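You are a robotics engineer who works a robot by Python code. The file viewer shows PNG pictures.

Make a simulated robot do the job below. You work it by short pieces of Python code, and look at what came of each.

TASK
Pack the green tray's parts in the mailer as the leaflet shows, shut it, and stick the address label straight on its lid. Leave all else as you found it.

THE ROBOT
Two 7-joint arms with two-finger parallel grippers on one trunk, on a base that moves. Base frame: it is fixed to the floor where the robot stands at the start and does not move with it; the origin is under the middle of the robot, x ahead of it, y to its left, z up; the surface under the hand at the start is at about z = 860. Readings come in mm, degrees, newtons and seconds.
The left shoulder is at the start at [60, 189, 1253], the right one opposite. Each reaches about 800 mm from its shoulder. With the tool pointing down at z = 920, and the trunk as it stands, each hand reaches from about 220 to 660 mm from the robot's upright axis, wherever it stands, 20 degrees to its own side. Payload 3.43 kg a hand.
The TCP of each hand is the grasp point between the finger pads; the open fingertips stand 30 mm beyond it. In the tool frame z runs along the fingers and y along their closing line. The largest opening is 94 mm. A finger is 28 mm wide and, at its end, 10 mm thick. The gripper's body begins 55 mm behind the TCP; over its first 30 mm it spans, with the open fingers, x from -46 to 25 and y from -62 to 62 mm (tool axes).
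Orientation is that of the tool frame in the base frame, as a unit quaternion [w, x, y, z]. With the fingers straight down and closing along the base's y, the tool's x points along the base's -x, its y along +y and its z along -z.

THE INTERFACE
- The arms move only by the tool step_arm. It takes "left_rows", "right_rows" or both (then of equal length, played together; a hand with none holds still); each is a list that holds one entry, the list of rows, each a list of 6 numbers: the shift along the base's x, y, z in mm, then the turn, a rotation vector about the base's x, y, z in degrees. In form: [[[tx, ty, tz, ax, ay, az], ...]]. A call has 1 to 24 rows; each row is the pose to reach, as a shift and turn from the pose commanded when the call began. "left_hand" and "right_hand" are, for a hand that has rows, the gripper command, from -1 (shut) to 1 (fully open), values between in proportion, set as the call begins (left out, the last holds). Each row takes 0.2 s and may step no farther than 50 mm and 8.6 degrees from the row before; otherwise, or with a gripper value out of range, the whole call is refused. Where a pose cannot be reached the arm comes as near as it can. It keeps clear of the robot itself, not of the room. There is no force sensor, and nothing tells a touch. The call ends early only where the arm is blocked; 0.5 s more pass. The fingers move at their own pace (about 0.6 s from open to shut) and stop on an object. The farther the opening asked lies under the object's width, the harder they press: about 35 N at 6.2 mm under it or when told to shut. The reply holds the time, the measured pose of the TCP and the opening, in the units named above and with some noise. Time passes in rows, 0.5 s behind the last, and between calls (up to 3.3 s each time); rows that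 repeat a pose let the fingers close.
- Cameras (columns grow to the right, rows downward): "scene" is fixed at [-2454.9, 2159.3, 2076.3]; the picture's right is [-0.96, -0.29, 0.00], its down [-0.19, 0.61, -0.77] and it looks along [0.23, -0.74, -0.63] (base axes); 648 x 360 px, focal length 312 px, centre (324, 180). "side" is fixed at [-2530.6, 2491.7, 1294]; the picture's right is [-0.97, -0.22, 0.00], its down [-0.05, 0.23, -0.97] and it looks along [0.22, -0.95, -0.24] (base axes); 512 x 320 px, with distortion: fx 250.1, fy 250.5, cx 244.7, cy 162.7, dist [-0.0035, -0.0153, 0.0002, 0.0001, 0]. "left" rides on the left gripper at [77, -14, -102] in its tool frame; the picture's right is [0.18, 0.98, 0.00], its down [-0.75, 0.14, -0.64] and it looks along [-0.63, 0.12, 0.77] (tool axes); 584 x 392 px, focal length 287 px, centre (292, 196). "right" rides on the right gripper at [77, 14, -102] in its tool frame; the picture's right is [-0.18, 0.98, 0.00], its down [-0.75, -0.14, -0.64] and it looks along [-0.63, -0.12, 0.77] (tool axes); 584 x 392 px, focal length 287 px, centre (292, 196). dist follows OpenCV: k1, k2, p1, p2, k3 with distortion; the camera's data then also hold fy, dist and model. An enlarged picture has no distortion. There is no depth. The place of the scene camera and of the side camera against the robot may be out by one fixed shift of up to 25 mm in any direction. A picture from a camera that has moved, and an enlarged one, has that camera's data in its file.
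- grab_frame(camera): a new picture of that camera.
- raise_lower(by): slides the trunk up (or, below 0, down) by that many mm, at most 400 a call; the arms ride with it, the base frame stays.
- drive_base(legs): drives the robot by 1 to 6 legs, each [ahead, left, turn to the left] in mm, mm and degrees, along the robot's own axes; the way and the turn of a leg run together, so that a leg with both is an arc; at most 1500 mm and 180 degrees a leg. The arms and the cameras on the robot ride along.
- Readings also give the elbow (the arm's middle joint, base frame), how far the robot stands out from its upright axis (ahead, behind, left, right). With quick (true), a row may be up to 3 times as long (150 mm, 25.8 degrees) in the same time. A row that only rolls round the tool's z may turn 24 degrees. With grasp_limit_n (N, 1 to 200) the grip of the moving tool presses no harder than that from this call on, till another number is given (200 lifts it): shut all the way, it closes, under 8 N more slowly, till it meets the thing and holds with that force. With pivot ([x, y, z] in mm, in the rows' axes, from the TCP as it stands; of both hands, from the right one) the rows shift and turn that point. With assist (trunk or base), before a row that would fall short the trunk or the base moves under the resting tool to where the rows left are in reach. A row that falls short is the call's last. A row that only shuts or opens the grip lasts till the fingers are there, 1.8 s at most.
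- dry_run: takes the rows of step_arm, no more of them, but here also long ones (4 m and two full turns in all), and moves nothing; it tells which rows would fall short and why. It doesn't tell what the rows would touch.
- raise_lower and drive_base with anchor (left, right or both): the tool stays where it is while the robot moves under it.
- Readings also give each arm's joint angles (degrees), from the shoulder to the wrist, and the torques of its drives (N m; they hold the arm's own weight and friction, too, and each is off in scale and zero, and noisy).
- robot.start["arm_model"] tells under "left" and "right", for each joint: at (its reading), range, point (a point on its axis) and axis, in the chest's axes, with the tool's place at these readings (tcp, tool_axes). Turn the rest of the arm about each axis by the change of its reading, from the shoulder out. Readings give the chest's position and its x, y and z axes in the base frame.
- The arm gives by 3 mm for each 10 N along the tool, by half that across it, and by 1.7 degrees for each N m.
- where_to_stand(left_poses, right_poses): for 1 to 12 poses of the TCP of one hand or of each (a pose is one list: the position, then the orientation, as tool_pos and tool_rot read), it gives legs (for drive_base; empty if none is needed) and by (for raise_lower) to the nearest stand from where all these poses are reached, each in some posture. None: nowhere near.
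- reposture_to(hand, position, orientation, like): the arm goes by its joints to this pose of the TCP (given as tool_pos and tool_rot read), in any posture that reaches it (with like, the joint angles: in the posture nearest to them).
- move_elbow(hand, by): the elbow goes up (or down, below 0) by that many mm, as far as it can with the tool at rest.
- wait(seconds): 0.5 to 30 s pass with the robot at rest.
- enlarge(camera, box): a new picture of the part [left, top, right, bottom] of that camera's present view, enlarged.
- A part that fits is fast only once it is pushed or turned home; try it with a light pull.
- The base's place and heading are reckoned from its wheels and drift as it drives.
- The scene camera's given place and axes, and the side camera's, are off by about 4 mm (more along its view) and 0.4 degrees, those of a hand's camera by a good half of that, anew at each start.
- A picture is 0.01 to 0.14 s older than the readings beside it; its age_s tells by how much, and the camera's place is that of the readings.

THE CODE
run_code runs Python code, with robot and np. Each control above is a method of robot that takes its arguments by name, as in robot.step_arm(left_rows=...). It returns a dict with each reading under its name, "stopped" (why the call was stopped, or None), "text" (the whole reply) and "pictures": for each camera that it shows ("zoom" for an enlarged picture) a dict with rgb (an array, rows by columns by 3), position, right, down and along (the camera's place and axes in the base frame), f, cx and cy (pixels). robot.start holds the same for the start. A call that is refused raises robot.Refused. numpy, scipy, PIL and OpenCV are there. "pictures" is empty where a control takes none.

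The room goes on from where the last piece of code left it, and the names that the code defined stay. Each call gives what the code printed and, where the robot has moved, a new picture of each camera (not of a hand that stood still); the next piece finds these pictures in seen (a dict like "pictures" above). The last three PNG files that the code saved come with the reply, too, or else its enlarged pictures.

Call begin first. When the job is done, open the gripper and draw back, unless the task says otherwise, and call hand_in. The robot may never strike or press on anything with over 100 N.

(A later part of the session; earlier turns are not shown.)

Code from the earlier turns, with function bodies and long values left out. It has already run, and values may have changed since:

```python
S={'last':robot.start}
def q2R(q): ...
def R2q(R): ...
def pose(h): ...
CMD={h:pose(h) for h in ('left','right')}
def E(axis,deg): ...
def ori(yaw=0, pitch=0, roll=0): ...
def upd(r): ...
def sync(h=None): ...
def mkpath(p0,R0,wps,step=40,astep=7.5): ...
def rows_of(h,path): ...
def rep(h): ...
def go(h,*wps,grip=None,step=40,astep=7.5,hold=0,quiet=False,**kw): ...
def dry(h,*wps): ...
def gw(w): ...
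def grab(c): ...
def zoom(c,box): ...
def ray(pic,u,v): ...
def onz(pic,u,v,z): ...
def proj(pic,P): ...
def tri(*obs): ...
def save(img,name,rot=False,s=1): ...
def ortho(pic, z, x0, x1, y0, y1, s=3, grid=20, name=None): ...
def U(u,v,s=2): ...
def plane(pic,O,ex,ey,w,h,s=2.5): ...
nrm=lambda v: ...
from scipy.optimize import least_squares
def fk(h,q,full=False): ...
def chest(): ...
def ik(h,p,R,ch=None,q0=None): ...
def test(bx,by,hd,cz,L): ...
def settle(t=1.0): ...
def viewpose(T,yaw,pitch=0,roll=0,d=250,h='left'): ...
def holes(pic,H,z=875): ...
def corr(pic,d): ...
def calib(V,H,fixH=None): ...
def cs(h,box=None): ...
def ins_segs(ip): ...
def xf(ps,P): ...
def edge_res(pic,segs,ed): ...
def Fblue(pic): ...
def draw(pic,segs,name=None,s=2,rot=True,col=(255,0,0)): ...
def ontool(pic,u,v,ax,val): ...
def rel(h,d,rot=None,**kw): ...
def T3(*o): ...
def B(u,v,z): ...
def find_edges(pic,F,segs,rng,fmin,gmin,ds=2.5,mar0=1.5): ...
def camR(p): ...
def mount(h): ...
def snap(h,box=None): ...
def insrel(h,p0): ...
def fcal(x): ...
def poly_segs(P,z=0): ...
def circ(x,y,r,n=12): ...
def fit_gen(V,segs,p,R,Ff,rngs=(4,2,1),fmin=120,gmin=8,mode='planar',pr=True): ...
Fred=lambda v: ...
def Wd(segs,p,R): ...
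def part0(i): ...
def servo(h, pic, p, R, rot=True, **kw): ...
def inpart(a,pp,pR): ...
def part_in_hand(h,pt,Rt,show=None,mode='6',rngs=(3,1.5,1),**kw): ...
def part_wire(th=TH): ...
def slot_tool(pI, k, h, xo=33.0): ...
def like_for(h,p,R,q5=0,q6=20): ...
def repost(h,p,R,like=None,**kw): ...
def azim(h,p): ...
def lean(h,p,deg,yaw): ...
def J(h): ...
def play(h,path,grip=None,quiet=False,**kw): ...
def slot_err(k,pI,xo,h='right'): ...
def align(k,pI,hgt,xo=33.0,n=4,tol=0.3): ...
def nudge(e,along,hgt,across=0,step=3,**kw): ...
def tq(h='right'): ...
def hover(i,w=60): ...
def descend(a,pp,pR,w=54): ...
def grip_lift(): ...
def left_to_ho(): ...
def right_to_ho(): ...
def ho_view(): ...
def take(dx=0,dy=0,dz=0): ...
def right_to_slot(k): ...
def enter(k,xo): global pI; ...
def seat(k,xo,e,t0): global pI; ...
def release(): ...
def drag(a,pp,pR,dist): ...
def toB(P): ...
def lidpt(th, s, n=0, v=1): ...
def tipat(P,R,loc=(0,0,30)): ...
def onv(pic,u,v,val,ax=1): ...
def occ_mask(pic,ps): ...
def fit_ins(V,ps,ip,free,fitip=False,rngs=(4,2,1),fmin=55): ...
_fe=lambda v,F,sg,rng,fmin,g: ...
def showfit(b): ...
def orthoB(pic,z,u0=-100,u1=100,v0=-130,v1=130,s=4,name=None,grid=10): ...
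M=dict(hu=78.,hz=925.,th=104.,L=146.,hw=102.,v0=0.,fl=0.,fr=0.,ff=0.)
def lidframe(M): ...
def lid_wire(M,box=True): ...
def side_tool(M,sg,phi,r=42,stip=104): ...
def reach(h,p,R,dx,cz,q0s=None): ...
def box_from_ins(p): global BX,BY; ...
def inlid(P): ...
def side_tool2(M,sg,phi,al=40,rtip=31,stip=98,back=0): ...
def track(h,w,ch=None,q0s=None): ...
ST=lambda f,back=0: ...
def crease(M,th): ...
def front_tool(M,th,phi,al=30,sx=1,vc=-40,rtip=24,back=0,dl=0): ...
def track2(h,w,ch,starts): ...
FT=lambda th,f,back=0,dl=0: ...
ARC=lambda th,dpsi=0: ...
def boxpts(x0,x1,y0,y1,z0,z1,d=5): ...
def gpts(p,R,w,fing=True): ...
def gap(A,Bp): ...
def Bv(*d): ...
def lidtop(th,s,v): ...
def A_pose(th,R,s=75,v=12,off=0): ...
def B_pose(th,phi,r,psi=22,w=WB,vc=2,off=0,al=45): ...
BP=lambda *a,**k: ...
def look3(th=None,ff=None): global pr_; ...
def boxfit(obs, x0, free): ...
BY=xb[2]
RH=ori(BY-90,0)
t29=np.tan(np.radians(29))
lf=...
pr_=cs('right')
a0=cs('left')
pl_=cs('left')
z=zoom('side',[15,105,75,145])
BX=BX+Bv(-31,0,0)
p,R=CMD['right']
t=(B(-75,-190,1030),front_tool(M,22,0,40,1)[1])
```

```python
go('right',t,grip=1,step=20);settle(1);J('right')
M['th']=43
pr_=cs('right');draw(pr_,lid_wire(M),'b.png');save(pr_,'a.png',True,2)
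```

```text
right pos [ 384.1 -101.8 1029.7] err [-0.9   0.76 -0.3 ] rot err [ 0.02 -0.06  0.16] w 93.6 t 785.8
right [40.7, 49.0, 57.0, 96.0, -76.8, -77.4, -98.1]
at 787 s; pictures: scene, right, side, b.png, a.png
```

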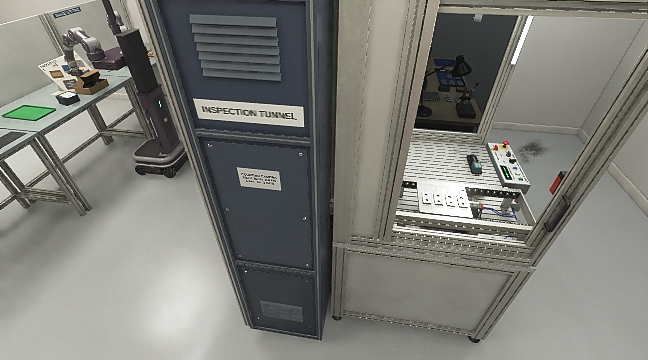

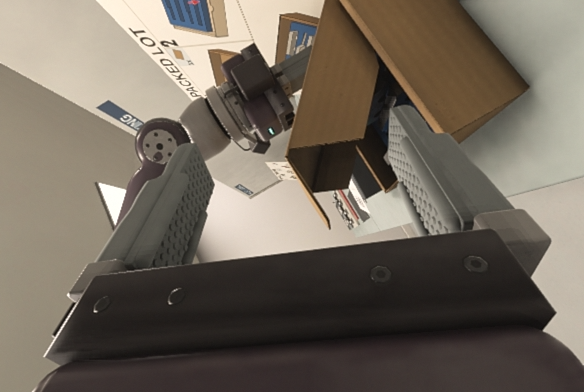

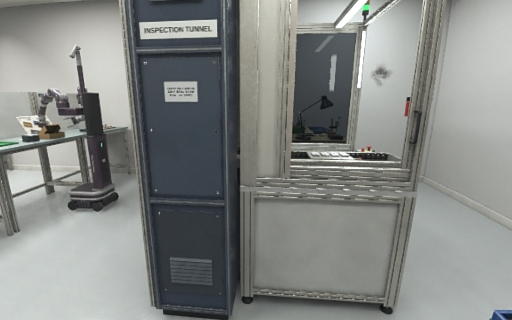

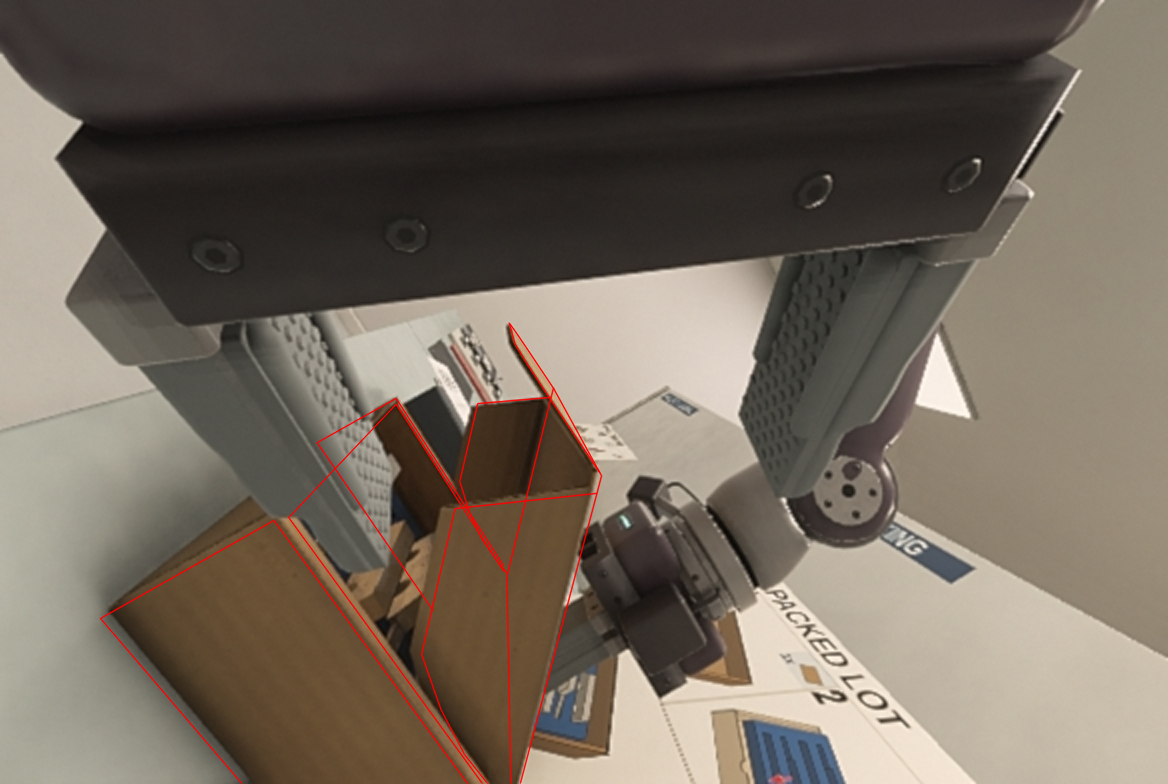

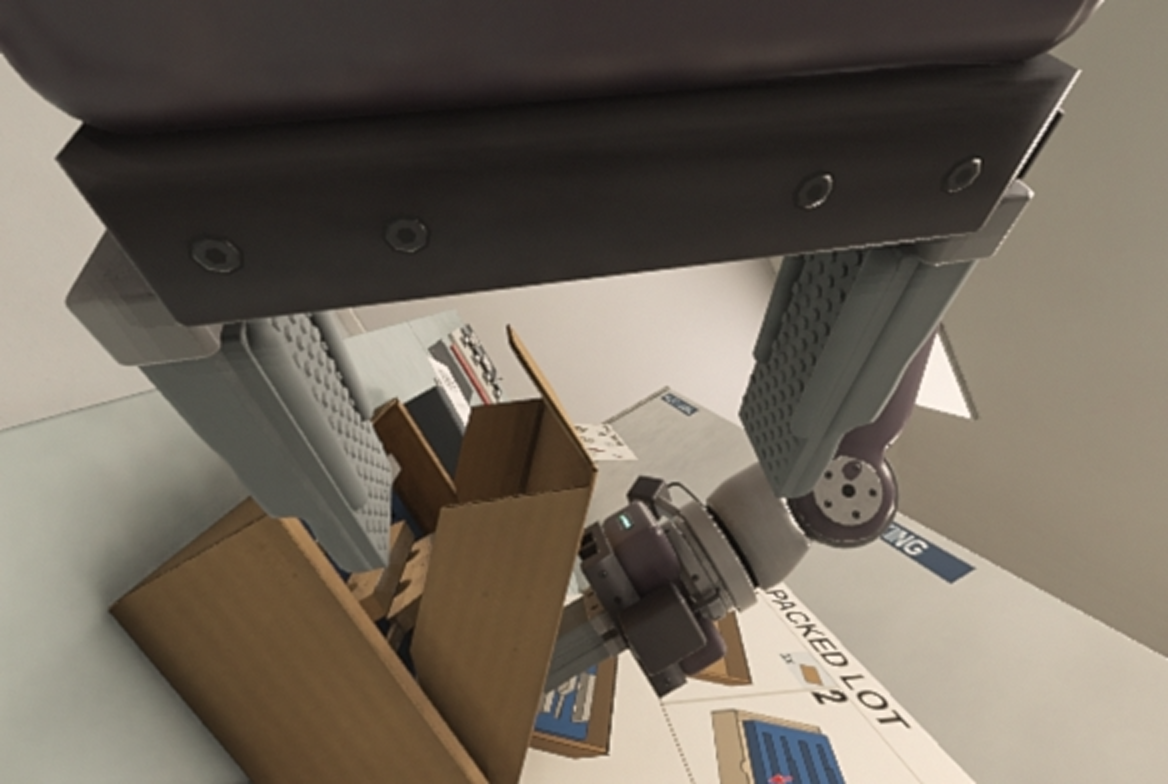

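```python
M['th']=42;WB=54
for al in(55,60,65):
    BP=lambda *a,**k:B_pose(*a,al=al,psi=20,w=WB,**k)
    t1=BP(42,47,33,off=12)
    t0=(t1[0]+Bv(-10,-120,4),t1[1])
    print(al,toB(t0[0]),toB(t1[0]))
    dry('right',(B(-85,-190,1065),t1[1]),t0,t1,BP(34,52,33),BP(30,70,33),BP(26,104,33),BP(17,100,33))
```

```text
55 [ -70.88 -152.1  1075.15] [ -60.88  -32.1  1071.15]
every row is in reach
60 [ -68.19 -152.48 1074.17] [ -58.19  -32.48 1070.17]
every row is in reach
65 [ -65.48 -152.61 1073.18] [ -55.48  -32.61 1069.18]
every row is in reach
at 787 s; pictures: scene, side
```

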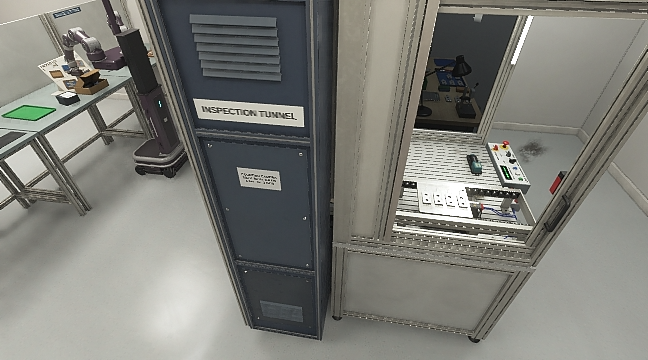

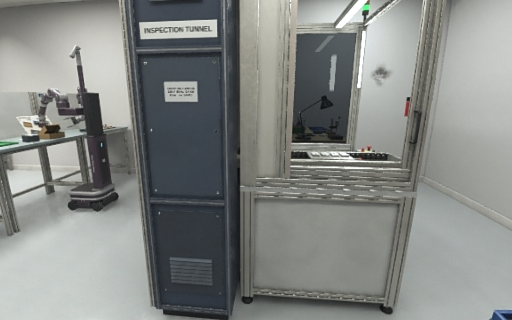

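```python
BP=lambda *a,**k:B_pose(*a,al=55,psi=20,w=WB,**k)
t1=BP(42,47,35,off=12);t0=(t1[0]+Bv(-10,-120,4),t1[1])
go('right',(B(-85,-190,1065),t1[1]),t0,t1,grip=gw(WB),step=30)
go('right',BP(42,47,35),BP(38,48,35),BP(34,51,35),BP(31,56,35),BP(30,62,35),BP(30,66,35),BP(30,70,35),step=6);settle(.5)
look3(30,70)
```

```text
right pos [ 376.1   56.1 1070.8] err [-1.01  0.5  -0.18] rot err [ 0.08 -0.34  0.25] w 53.6 t 789.2
right pos [ 361.5   53.2 1012.4] err [-4.56 -1.    0.8 ] rot err [0.17 0.42 0.62] w 53.6 t 792.5
at 793 s; pictures: scene, right, side, c.png, b.png, a.png
```

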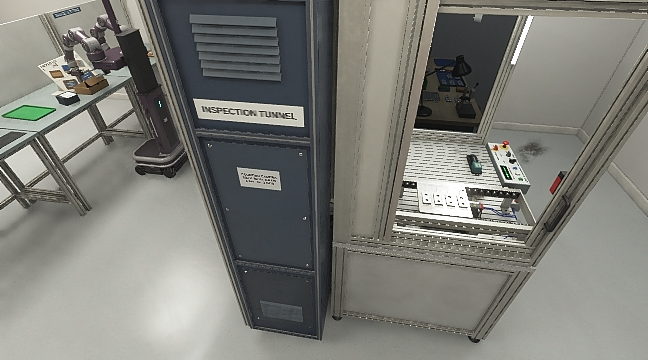

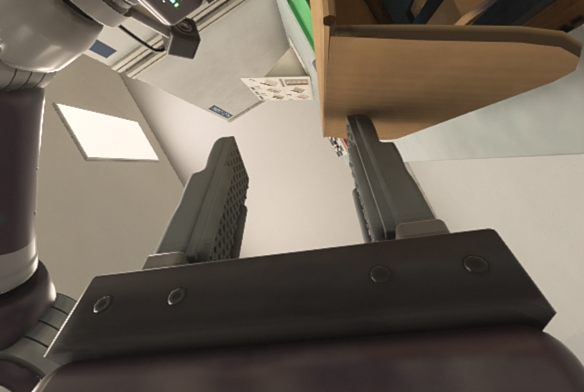

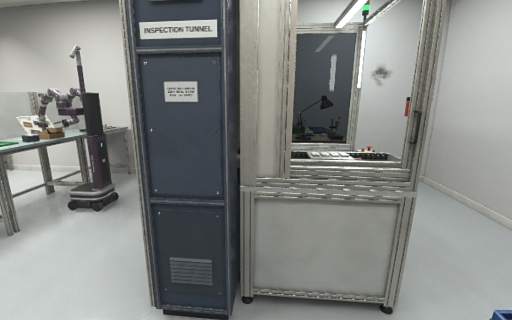

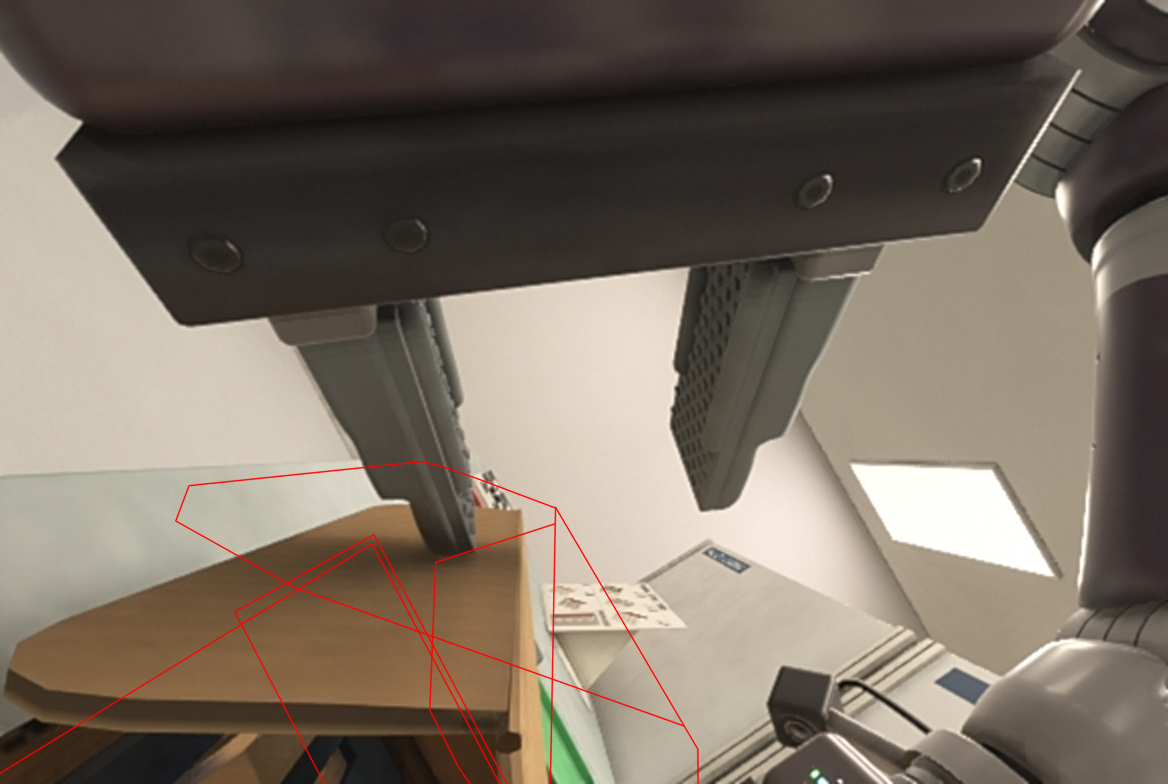

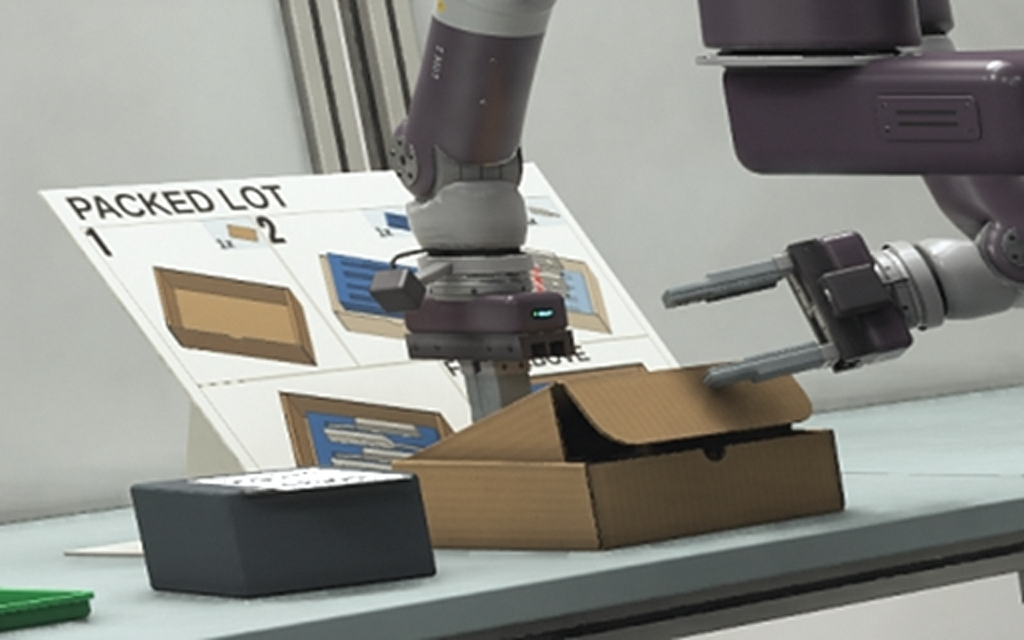

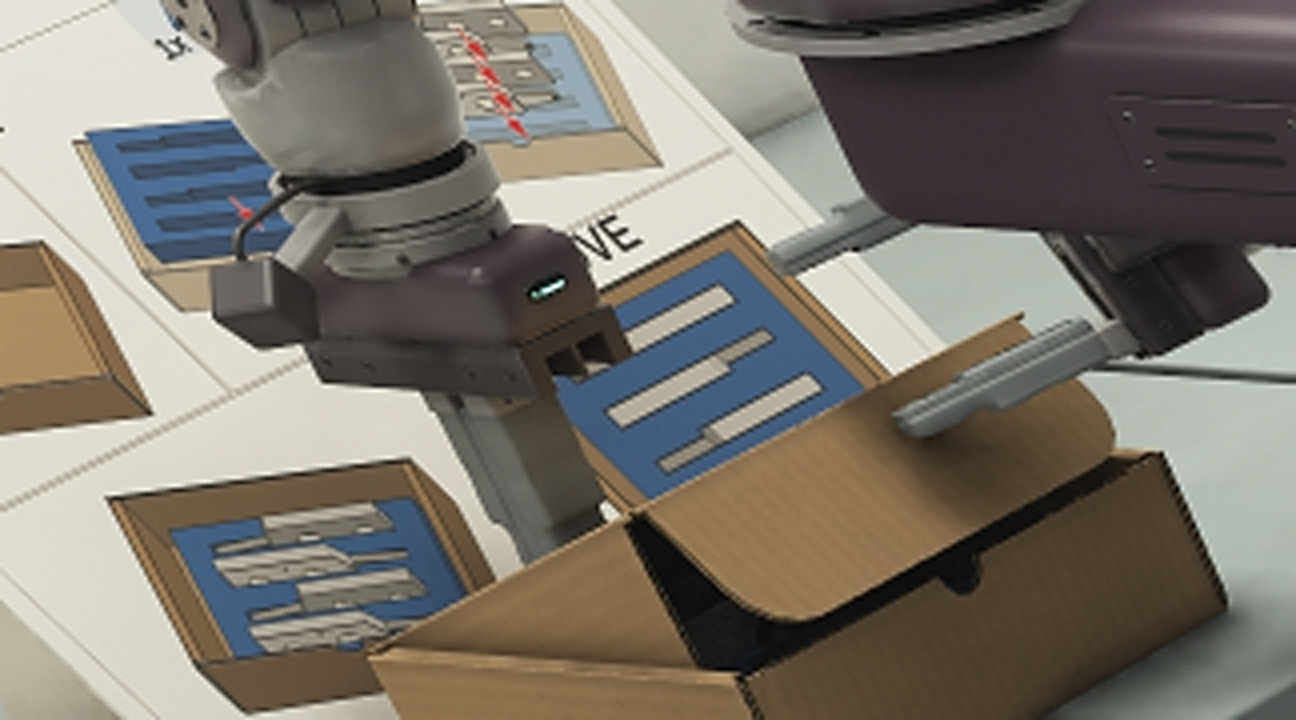

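```python
def flap_pt(th,ff,r,v,du=0):
    a=np.radians(th-ff);return crease(M,th)+Bv(du-r*np.cos(a),v-M['v0'],r*np.sin(a))
def linedist(pic,A,Bq,uv):
    a,b=proj(pic,A),proj(pic,Bq);t=(b-a)/np.linalg.norm(b-a);return (np.array(uv)-a)@np.array([t[1],-t[0]])
def fitlid(pic,cre,tip,x0):
    def f(x):
        r=[]
        for uv,v in cre: r+=list(proj(pic,flap_pt(x[0],x[1],0,v,x[2]))-np.array(U(*uv)))
        for uv in tip: r.append(linedist(pic,flap_pt(x[0],x[1],57,-70,x[2]),flap_pt(x[0],x[1],57,70,x[2]),U(*uv)))
        return r
    s=least_squares(f,x0);print(np.round(s.x,1),np.round(s.fun,1));return s.x
x=fitlid(pr_,[((510,742),-103.5),((520,514),100.5)],[(100,615),(300,536)],[23,75,0])
p,R=pose('right');sy=-np.sign(R.apply([0,1,0])[2])
for k in(0,10):
    c_=p+R.apply([-14,sy*(WB/2+k),30]);d=toB(c_)-toB(flap_pt(x[0],x[1],0,2,x[2]));a=np.radians(x[0]-x[1])
    print(k,toB(c_),'r',d@[-np.cos(a),0,np.sin(a)],'off',d@[np.sin(a),0,np.cos(a)])
print(toB(flap_pt(x[0],x[1],57,0,x[2])));rep('left');tq('right');tq('left')
```

```text
[24.5 84.6 -2. ] [-0.  -0.8 -0.1  4.6 -0.3  0.5]
0 [-82.75   0.12 985.1 ] r 12.98942403390451 off 20.30479062992667
10 [-86.23   0.12 975.73] r 22.854064988412308 off 18.665019549986326
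[-87.02  -0.   936.82]
left pos [526.1 110.7 935.9] err [ 0.78  0.86 -1.1 ] rot err [ 0.18 -0.31  0.05] w 0.0 t 793.1
at 793 s; pictures: none, as the robot has not moved
```

```python
for xx in(-14,14):
  for k in(0,10):
    c_=p+R.apply([xx,sy*(WB/2+k),30]);d=toB(c_)-toB(flap_pt(x[0],x[1],0,2,x[2]));a=np.radians(x[0]-x[1])
    print(xx,k,toB(c_),'r',d@[-np.cos(a),0,np.sin(a)],'off',d@[np.sin(a),0,np.cos(a)])
print(E('z',-BY).apply(R.as_matrix().T))
```

```text
-14 0 [-82.75   0.12 985.1 ] r 12.98942403390451 off 20.30479062992667
-14 10 [-86.23   0.12 975.73] r 22.854064988412308 off 18.665019549986326
14 0 [-61.12 -15.74 977.06] r 9.210367261182329 off -2.459537991182554
14 10 [-64.6  -15.74 967.68] r 19.075008215690225 off -4.099309071122947
[[ 0.77 -0.57 -0.29]
 [-0.35  0.   -0.94]
 [ 0.53  0.82 -0.2 ]]
at 793 s; pictures: none, as the robot has not moved
```

```python
go('right',BP(30,66,35),BP(30,62,35),BP(31,56,35),BP(34,51,35),BP(38,48,35),BP(42,47,35),BP(42,47,35,off=12),step=8)
p,R=CMD['right'];go('right',(p+Bv(-15,-60,0),R),step=20);settle(1.5)
look3(42,47)
```

```text
right pos [ 375.9   56.2 1070.1] err [-1.21  0.6  -0.88] rot err [-0.03 -0.08  0.18] w 53.6 t 795.6
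right pos [ 367.8   -7.7 1069.9] err [-2.   -1.89 -1.08] rot err [ 0.13 -0.11  0.16] w 53.6 t 796.8
at 798 s; pictures: scene, right, side, c.png, b.png, a.png
```

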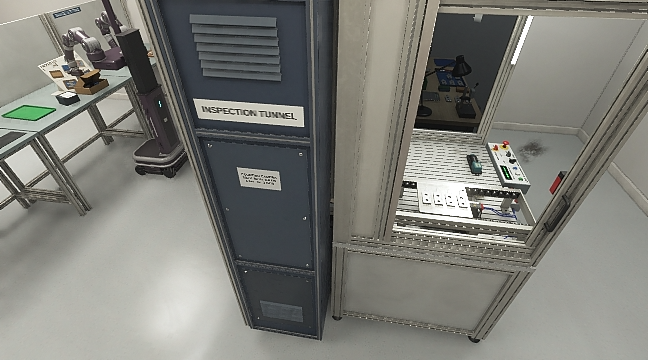

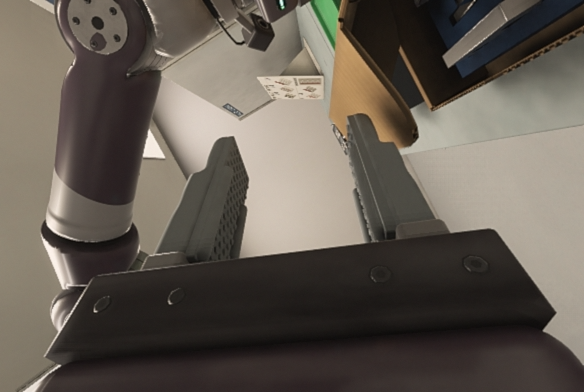

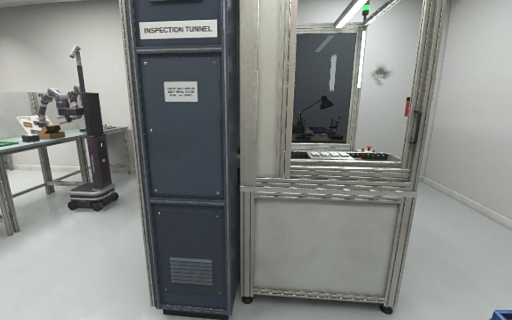

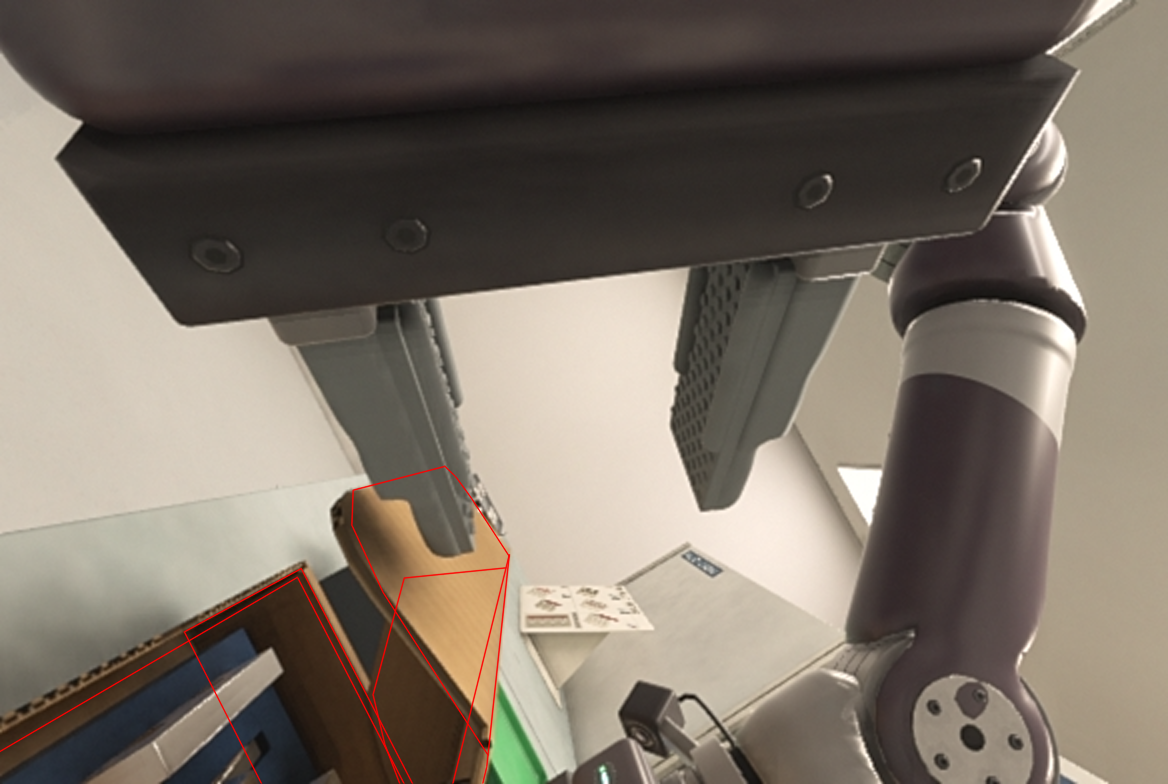

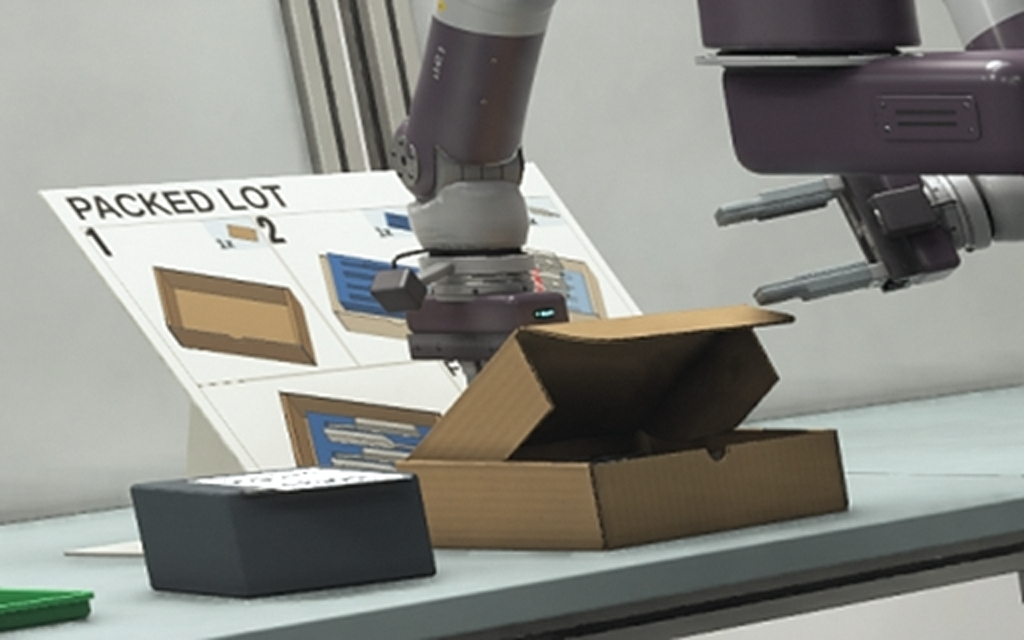

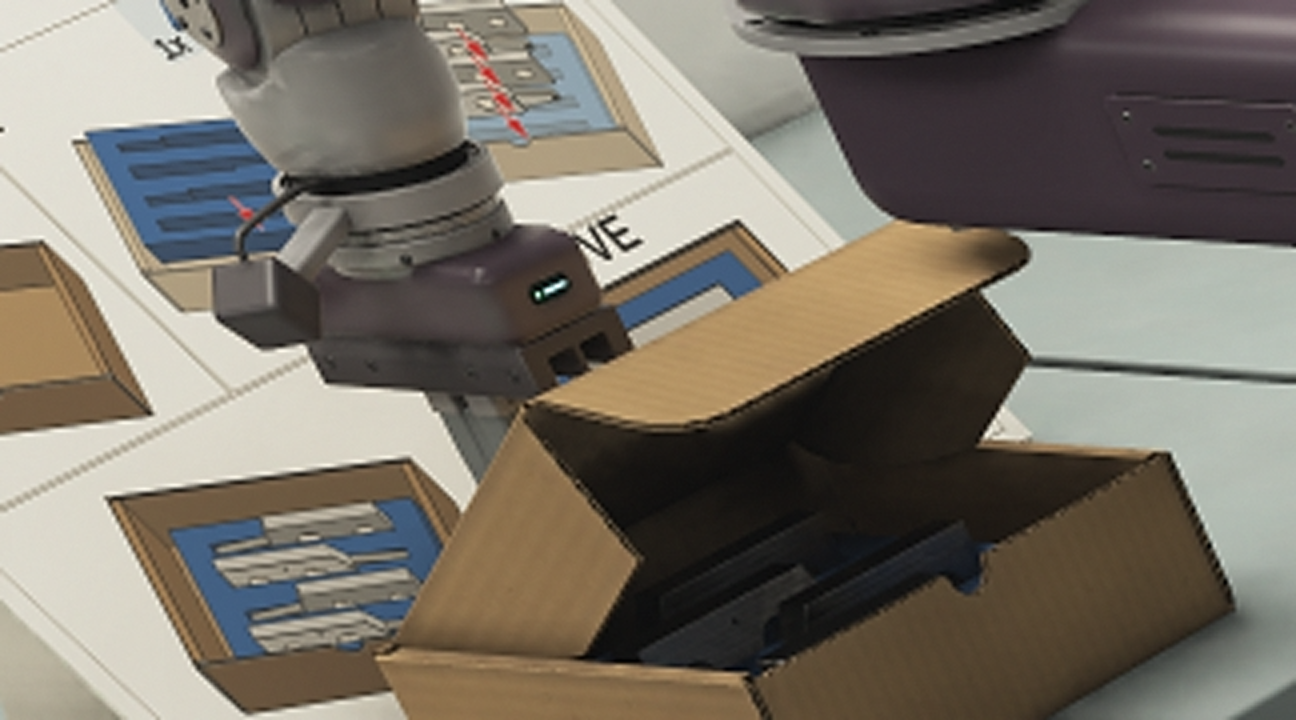

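```python
BX=BX+Bv(-2,0,0)
def B_pose(th,phi,r,psi=20,w=WB,vc=2,off=0,al=55,du=0):
    R=front_tool(M,psi,0,al,1)[1];a=np.radians(th-phi)
    d=Bv(-np.cos(a),0,np.sin(a));m=Bv(np.sin(a),0,np.cos(a))
    sy=-np.sign(R.apply([0,1,0])[2])
    c_=np.array([[12.3,sy*(w/2+k),28.5] for k in(0,9)]);W=R.apply(c_)
    ctr=W.mean(0);sup=(W-ctr)@m
    P=crease(M,th)+Bv(du,vc,0)+r*d+(1.5+off-sup.min())*m
    return P-ctr,R
for al in(55,60,65):
    BP=lambda *a,**k:B_pose(*a,al=al,**k)
    t1=BP(41,52,34,off=12)
    t0=(t1[0]+Bv(0,-50,6),t1[1])
    print(al,toB(t0[0]),toB(t1[0]))
    dry('right',t0,t1,BP(34,54,34),BP(28,70,34),BP(26,104,34),BP(17,100,34))
```

```text
55 [ -84.44  -65.79 1077.28] [ -84.44  -15.79 1071.28]
every row is in reach
60 [ -83.01  -68.03 1076.76] [ -83.01  -18.03 1070.76]
every row is in reach
65 [ -81.4   -70.13 1076.18] [ -81.4   -20.13 1070.18]
every row is in reach
at 798 s; pictures: scene, side
```

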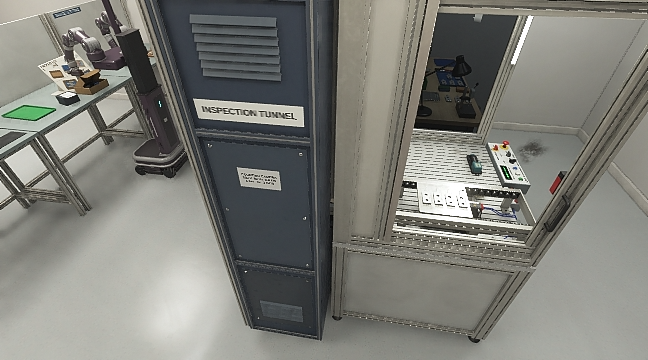

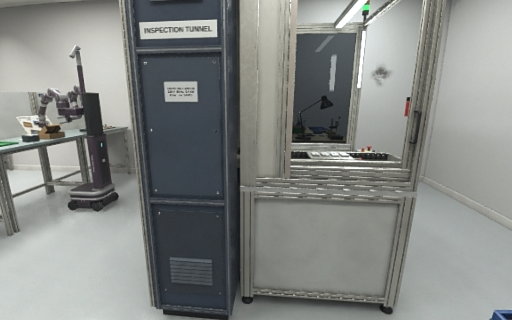

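```python
BP=lambda *a,**k:B_pose(*a,al=55,**k)
t1=BP(41,52,34,off=12);t0=(t1[0]+Bv(0,-50,6),t1[1])
go('right',t0,t1,step=25)
go('right',BP(41,52,34),BP(37,53,34),BP(33,54,34),BP(29,56,34),BP(27,61,34,du=.5),BP(26.5,67,34,du=1),BP(26.5,73,34,du=1.5),BP(26.5,79,34,du=2),BP(27,85,34,du=2.5),step=6);settle(.5)
look3(27,85)
```

```text
right pos [ 350.2   69.  1070.8] err [-1.47  0.19 -0.48] rot err [ 0.13 -0.11  0.16] w 53.6 t 799.9
right pos [ 348.3   70.1 1002.6] err [-2.31  1.42 -0.68] rot err [0.09 0.18 0.56] w 53.6 t 803.7
at 804 s; pictures: scene, right, side, c.png, b.png, a.png
```

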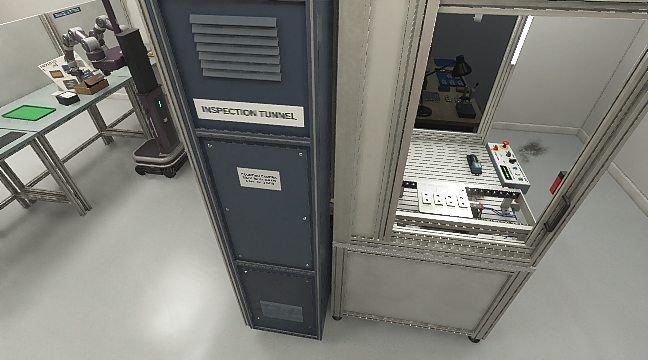

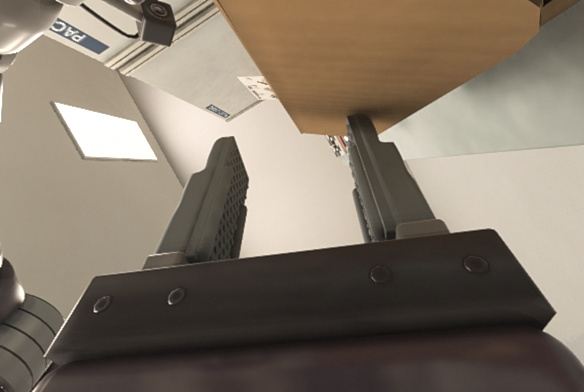

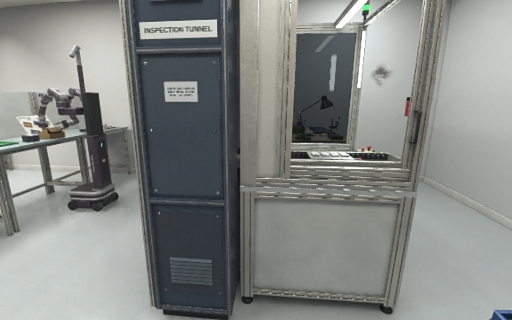

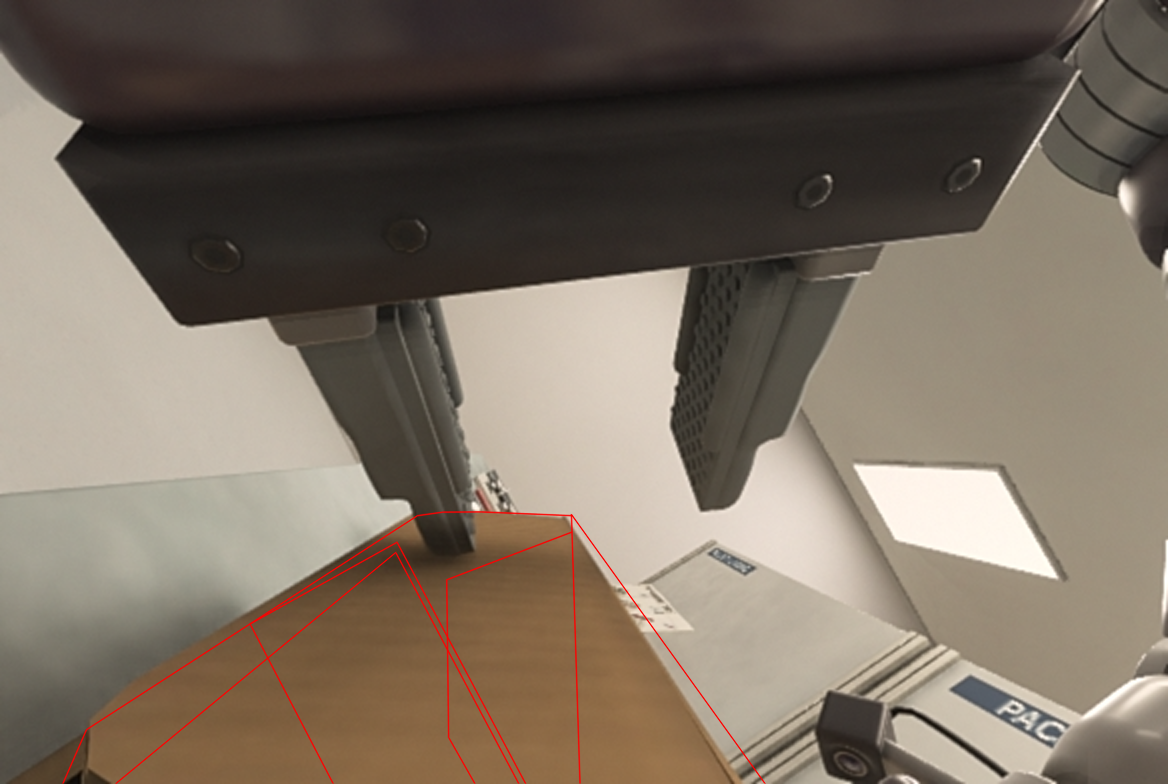

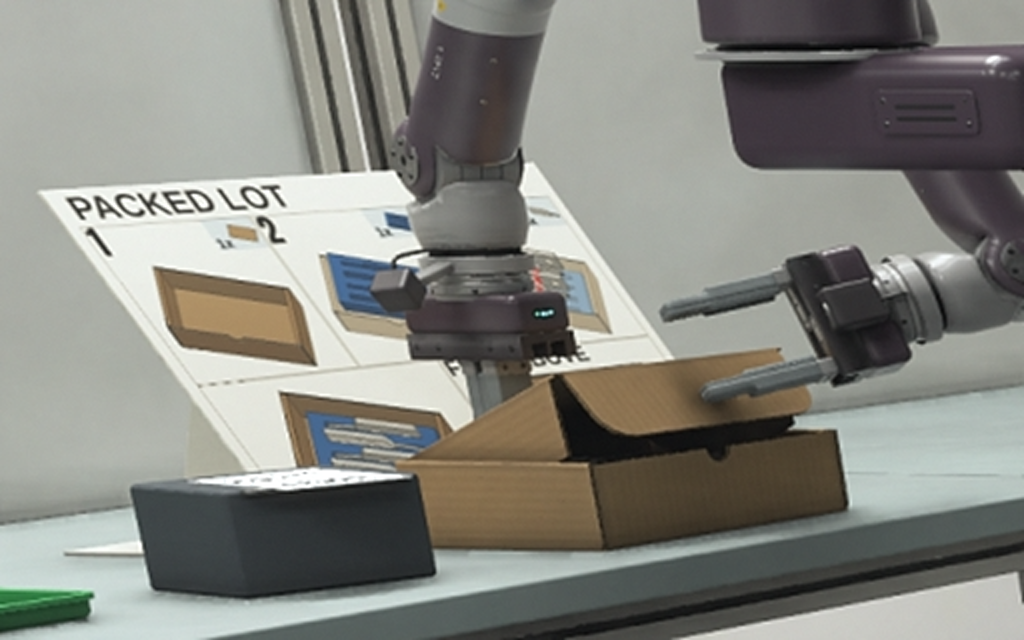

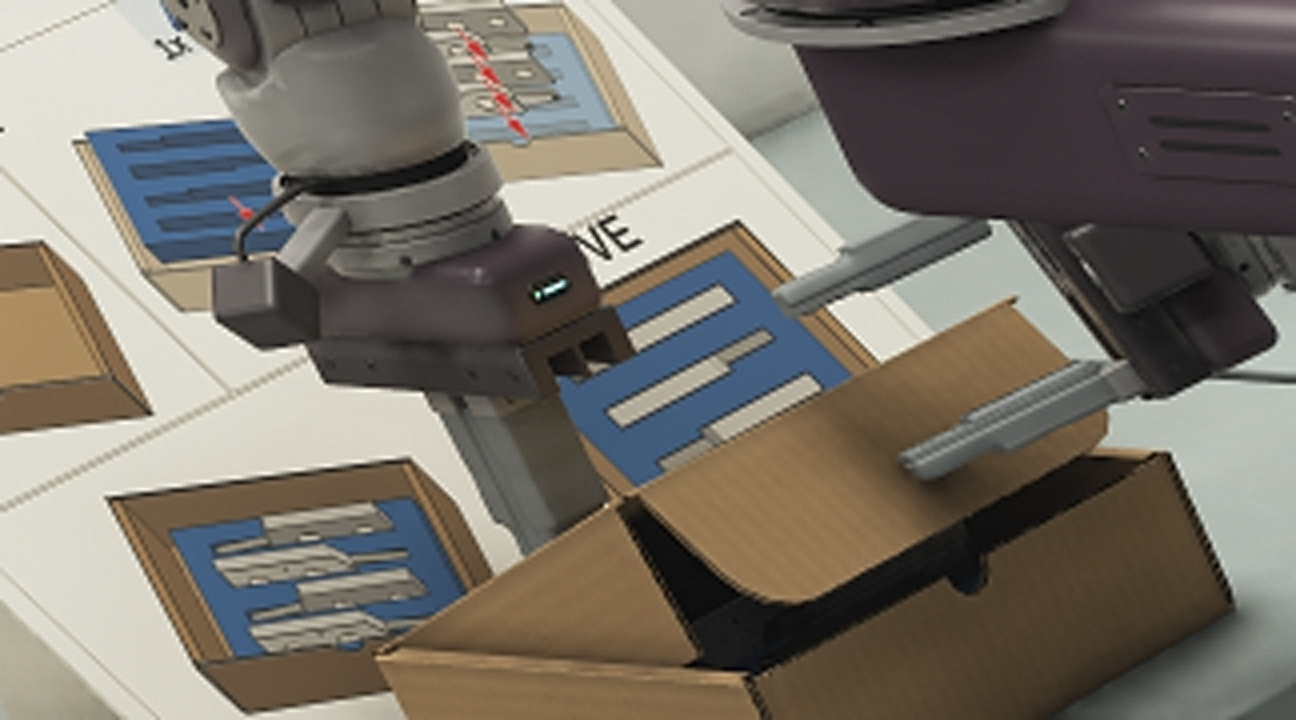

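```python
go('right',*[BP(27,f,34,du=3) for f in (89,93,97,100)],BP(26.5,103,34,du=3),step=6);settle(.7)
look3(26,102)
```

```text
right pos [357.4  70.8 997.1] err [-3.24  0.85  0.02] rot err [0.09 0.18 0.56] w 53.6 t 805.5
at 806 s; pictures: scene, right, side, c.png, b.png, a.png
```

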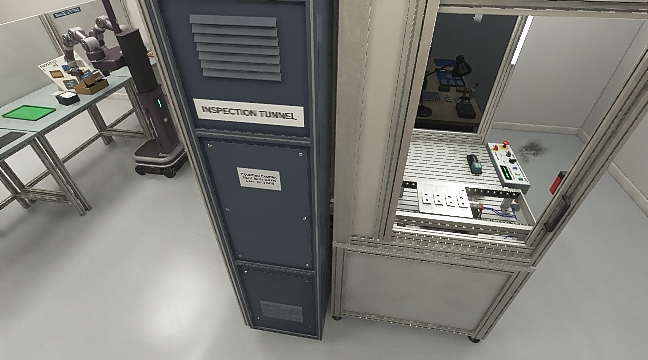

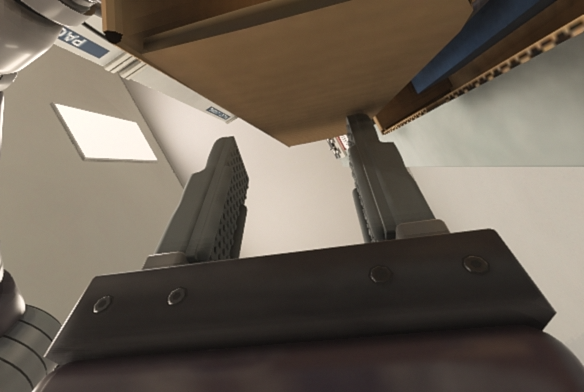

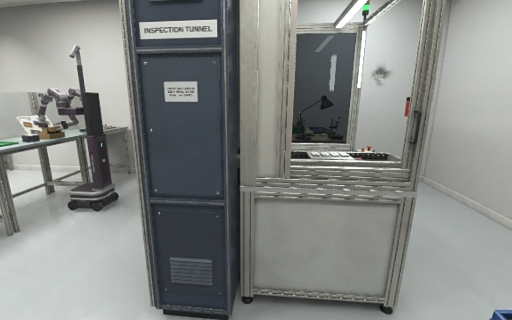

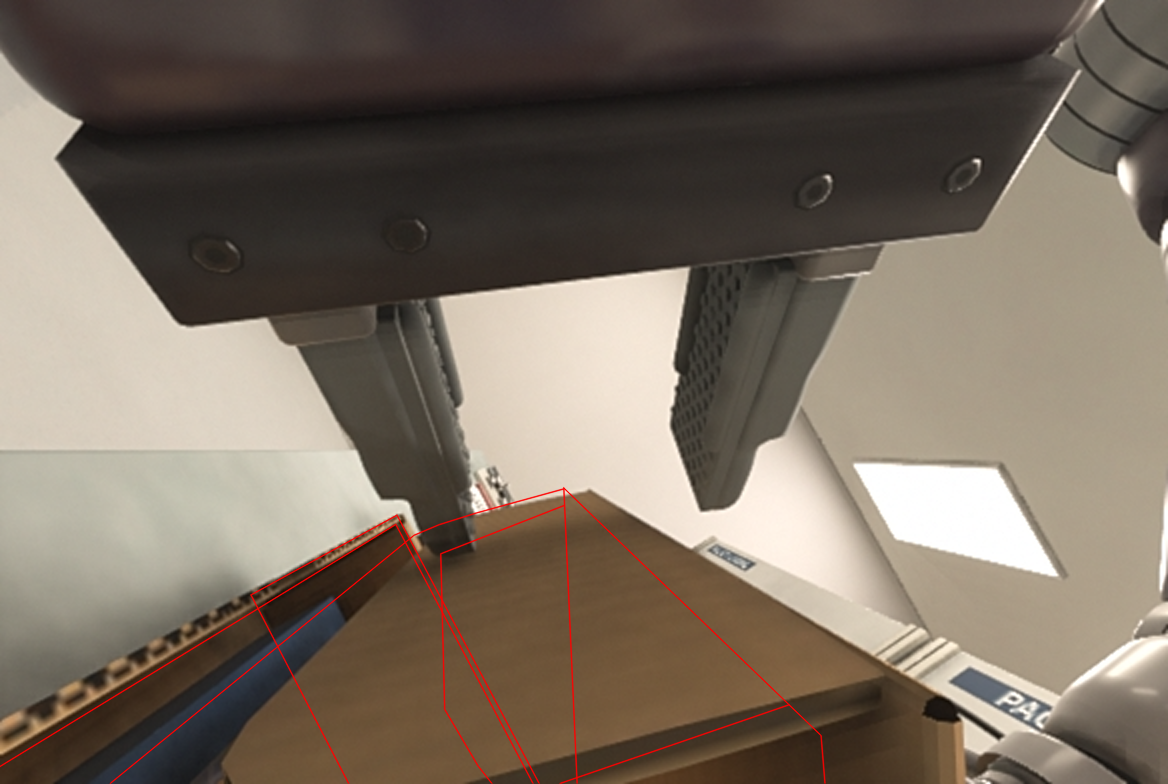

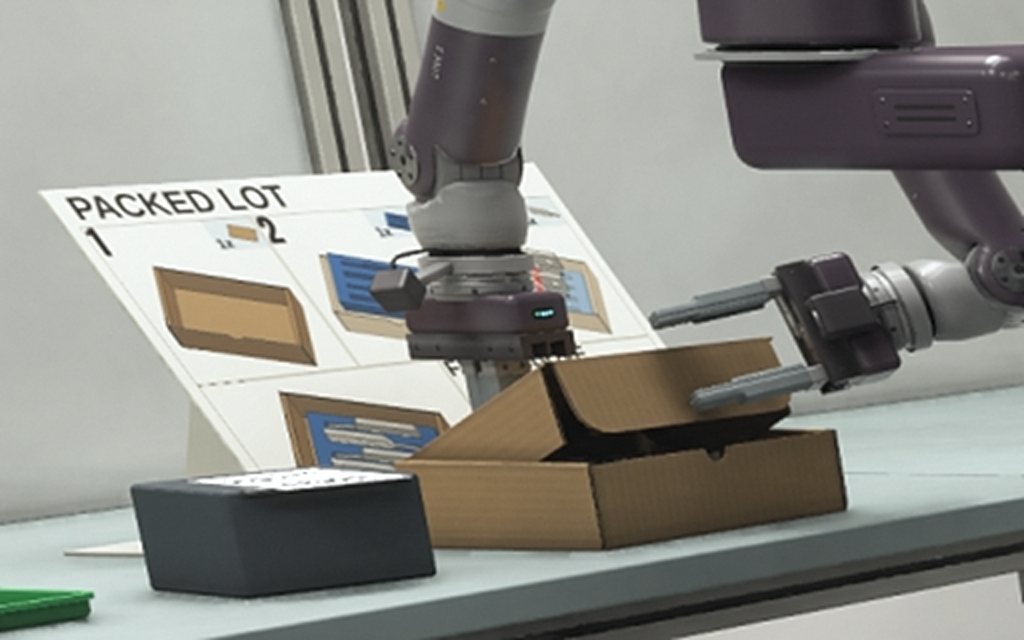

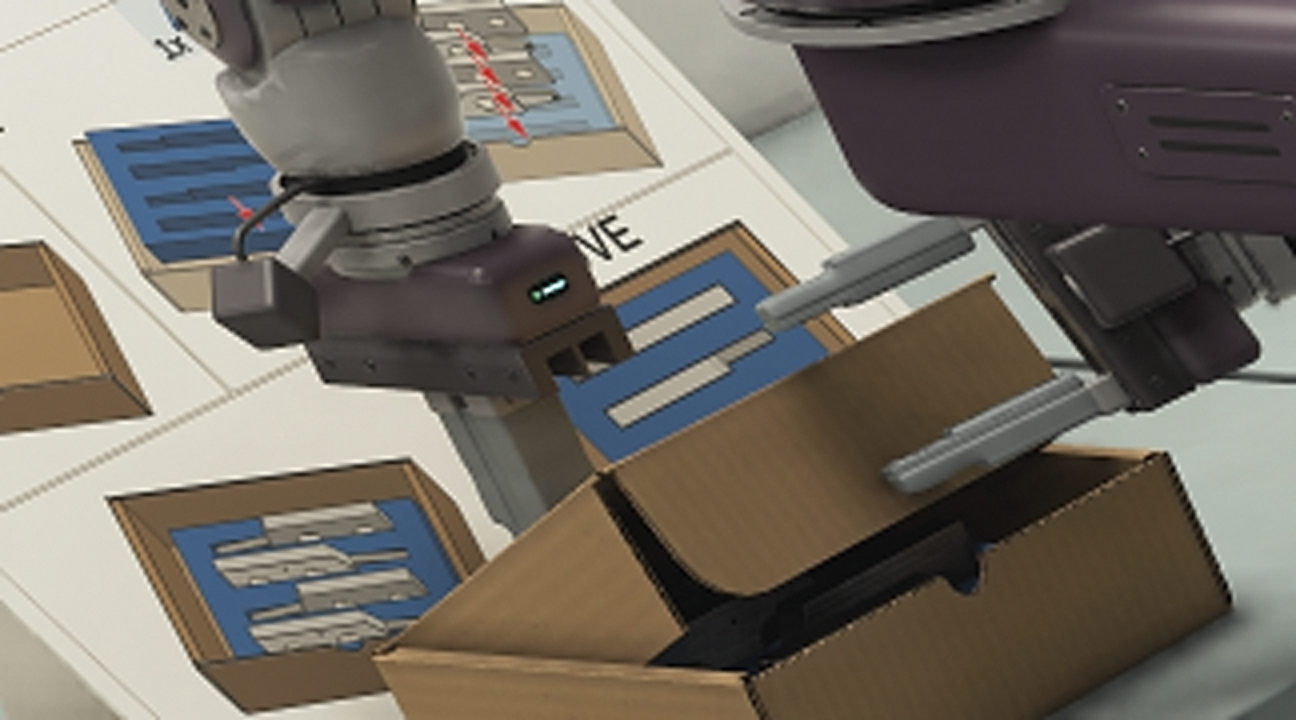

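```python
x=fitlid(pr_,[((940,708),-103.5),((588,491),100.5)],[(255,712),(400,570)],[30,100,0])
def fcorner(h,k=0,up=False,w=None):
    p,R=pose(h);sy=-np.sign(R.apply([0,1,0])[2])*(-1 if up else 1);w=w or S['last'][h+'_gripper_width']
    return p+R.apply([12.3,sy*(w/2+k),28.5])
def rel_flap(c_,x):
    d=toB(c_)-toB(flap_pt(x[0],x[1],0,2,x[2]));a=np.radians(x[0]-x[1]);return np.round([d@[-np.cos(a),0,np.sin(a)],d@[np.sin(a),0,np.cos(a)]],1)
for k in(0,9): print(toB(fcorner('right',k)),rel_flap(fcorner('right',k),x))
print('tip',toB(flap_pt(x[0],x[1],57,0,x[2])))
def SP(C,psi,w,al=55):
    R=front_tool(M,psi,0,al,1)[1];sy=-np.sign(R.apply([0,1,0])[2])
    return C-R.apply([12.3,sy*w/2,28.5]),R
p,R=CMD['right'];sy=-np.sign(R.apply([0,1,0])[2]);C0=p+R.apply([12.3,sy*WB/2,28.5]);print(toB(C0))
for psi in(35,42,50):
    dry('right',SP(C0,psi,54),SP(C0,psi,34),SP(C0+Bv(-2,0,-25),psi,34))
```

```text
[ 29.1 105.5  -1.1] [-0.5 -0.4  3.   3.   0.3 -0.6]
[-62.92   1.93 962.95] [35.6  2.2]
[-66.04   1.92 954.51] [44.5  3.2]
tip [-65.85  -0.   941.64]
[-59.8    0.5  962.67]
every row is in reach
every row is in reach
every row is in reach
at 806 s; pictures: scene, side
```

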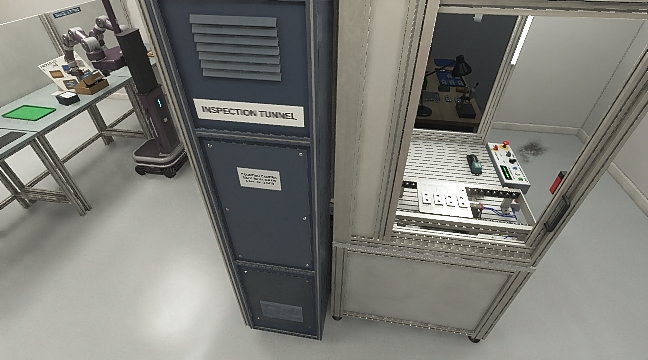

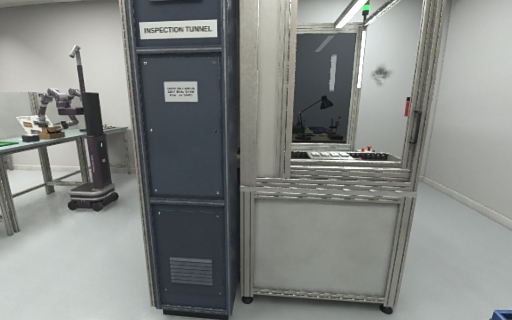

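```python
C1=C0+Bv(-1.5,0,0)
go('right',*[SP(C0+(C1-C0)*min(1,(ps-20)/10),ps,WB) for ps in range(24,46,3)],step=8);settle(.7);J('right')
look3(29,103)
print(toB(fcorner('right')),toB(fcorner('right',up=True)))
```

```text
right pos [ 375.2   72.  1000.2] err [ 0.17  0.22 -0.25] rot err [ 0.04  0.2  -0.03] w 54.0 t 808.3
right [-2.9, 52.9, 51.4, 93.7, -55.1, -75.7, -66.9]
[-61.2    0.86 962.55] [ -22.98    0.74 1000.69]
at 809 s; pictures: scene, right, side, c.png, b.png, a.png
```

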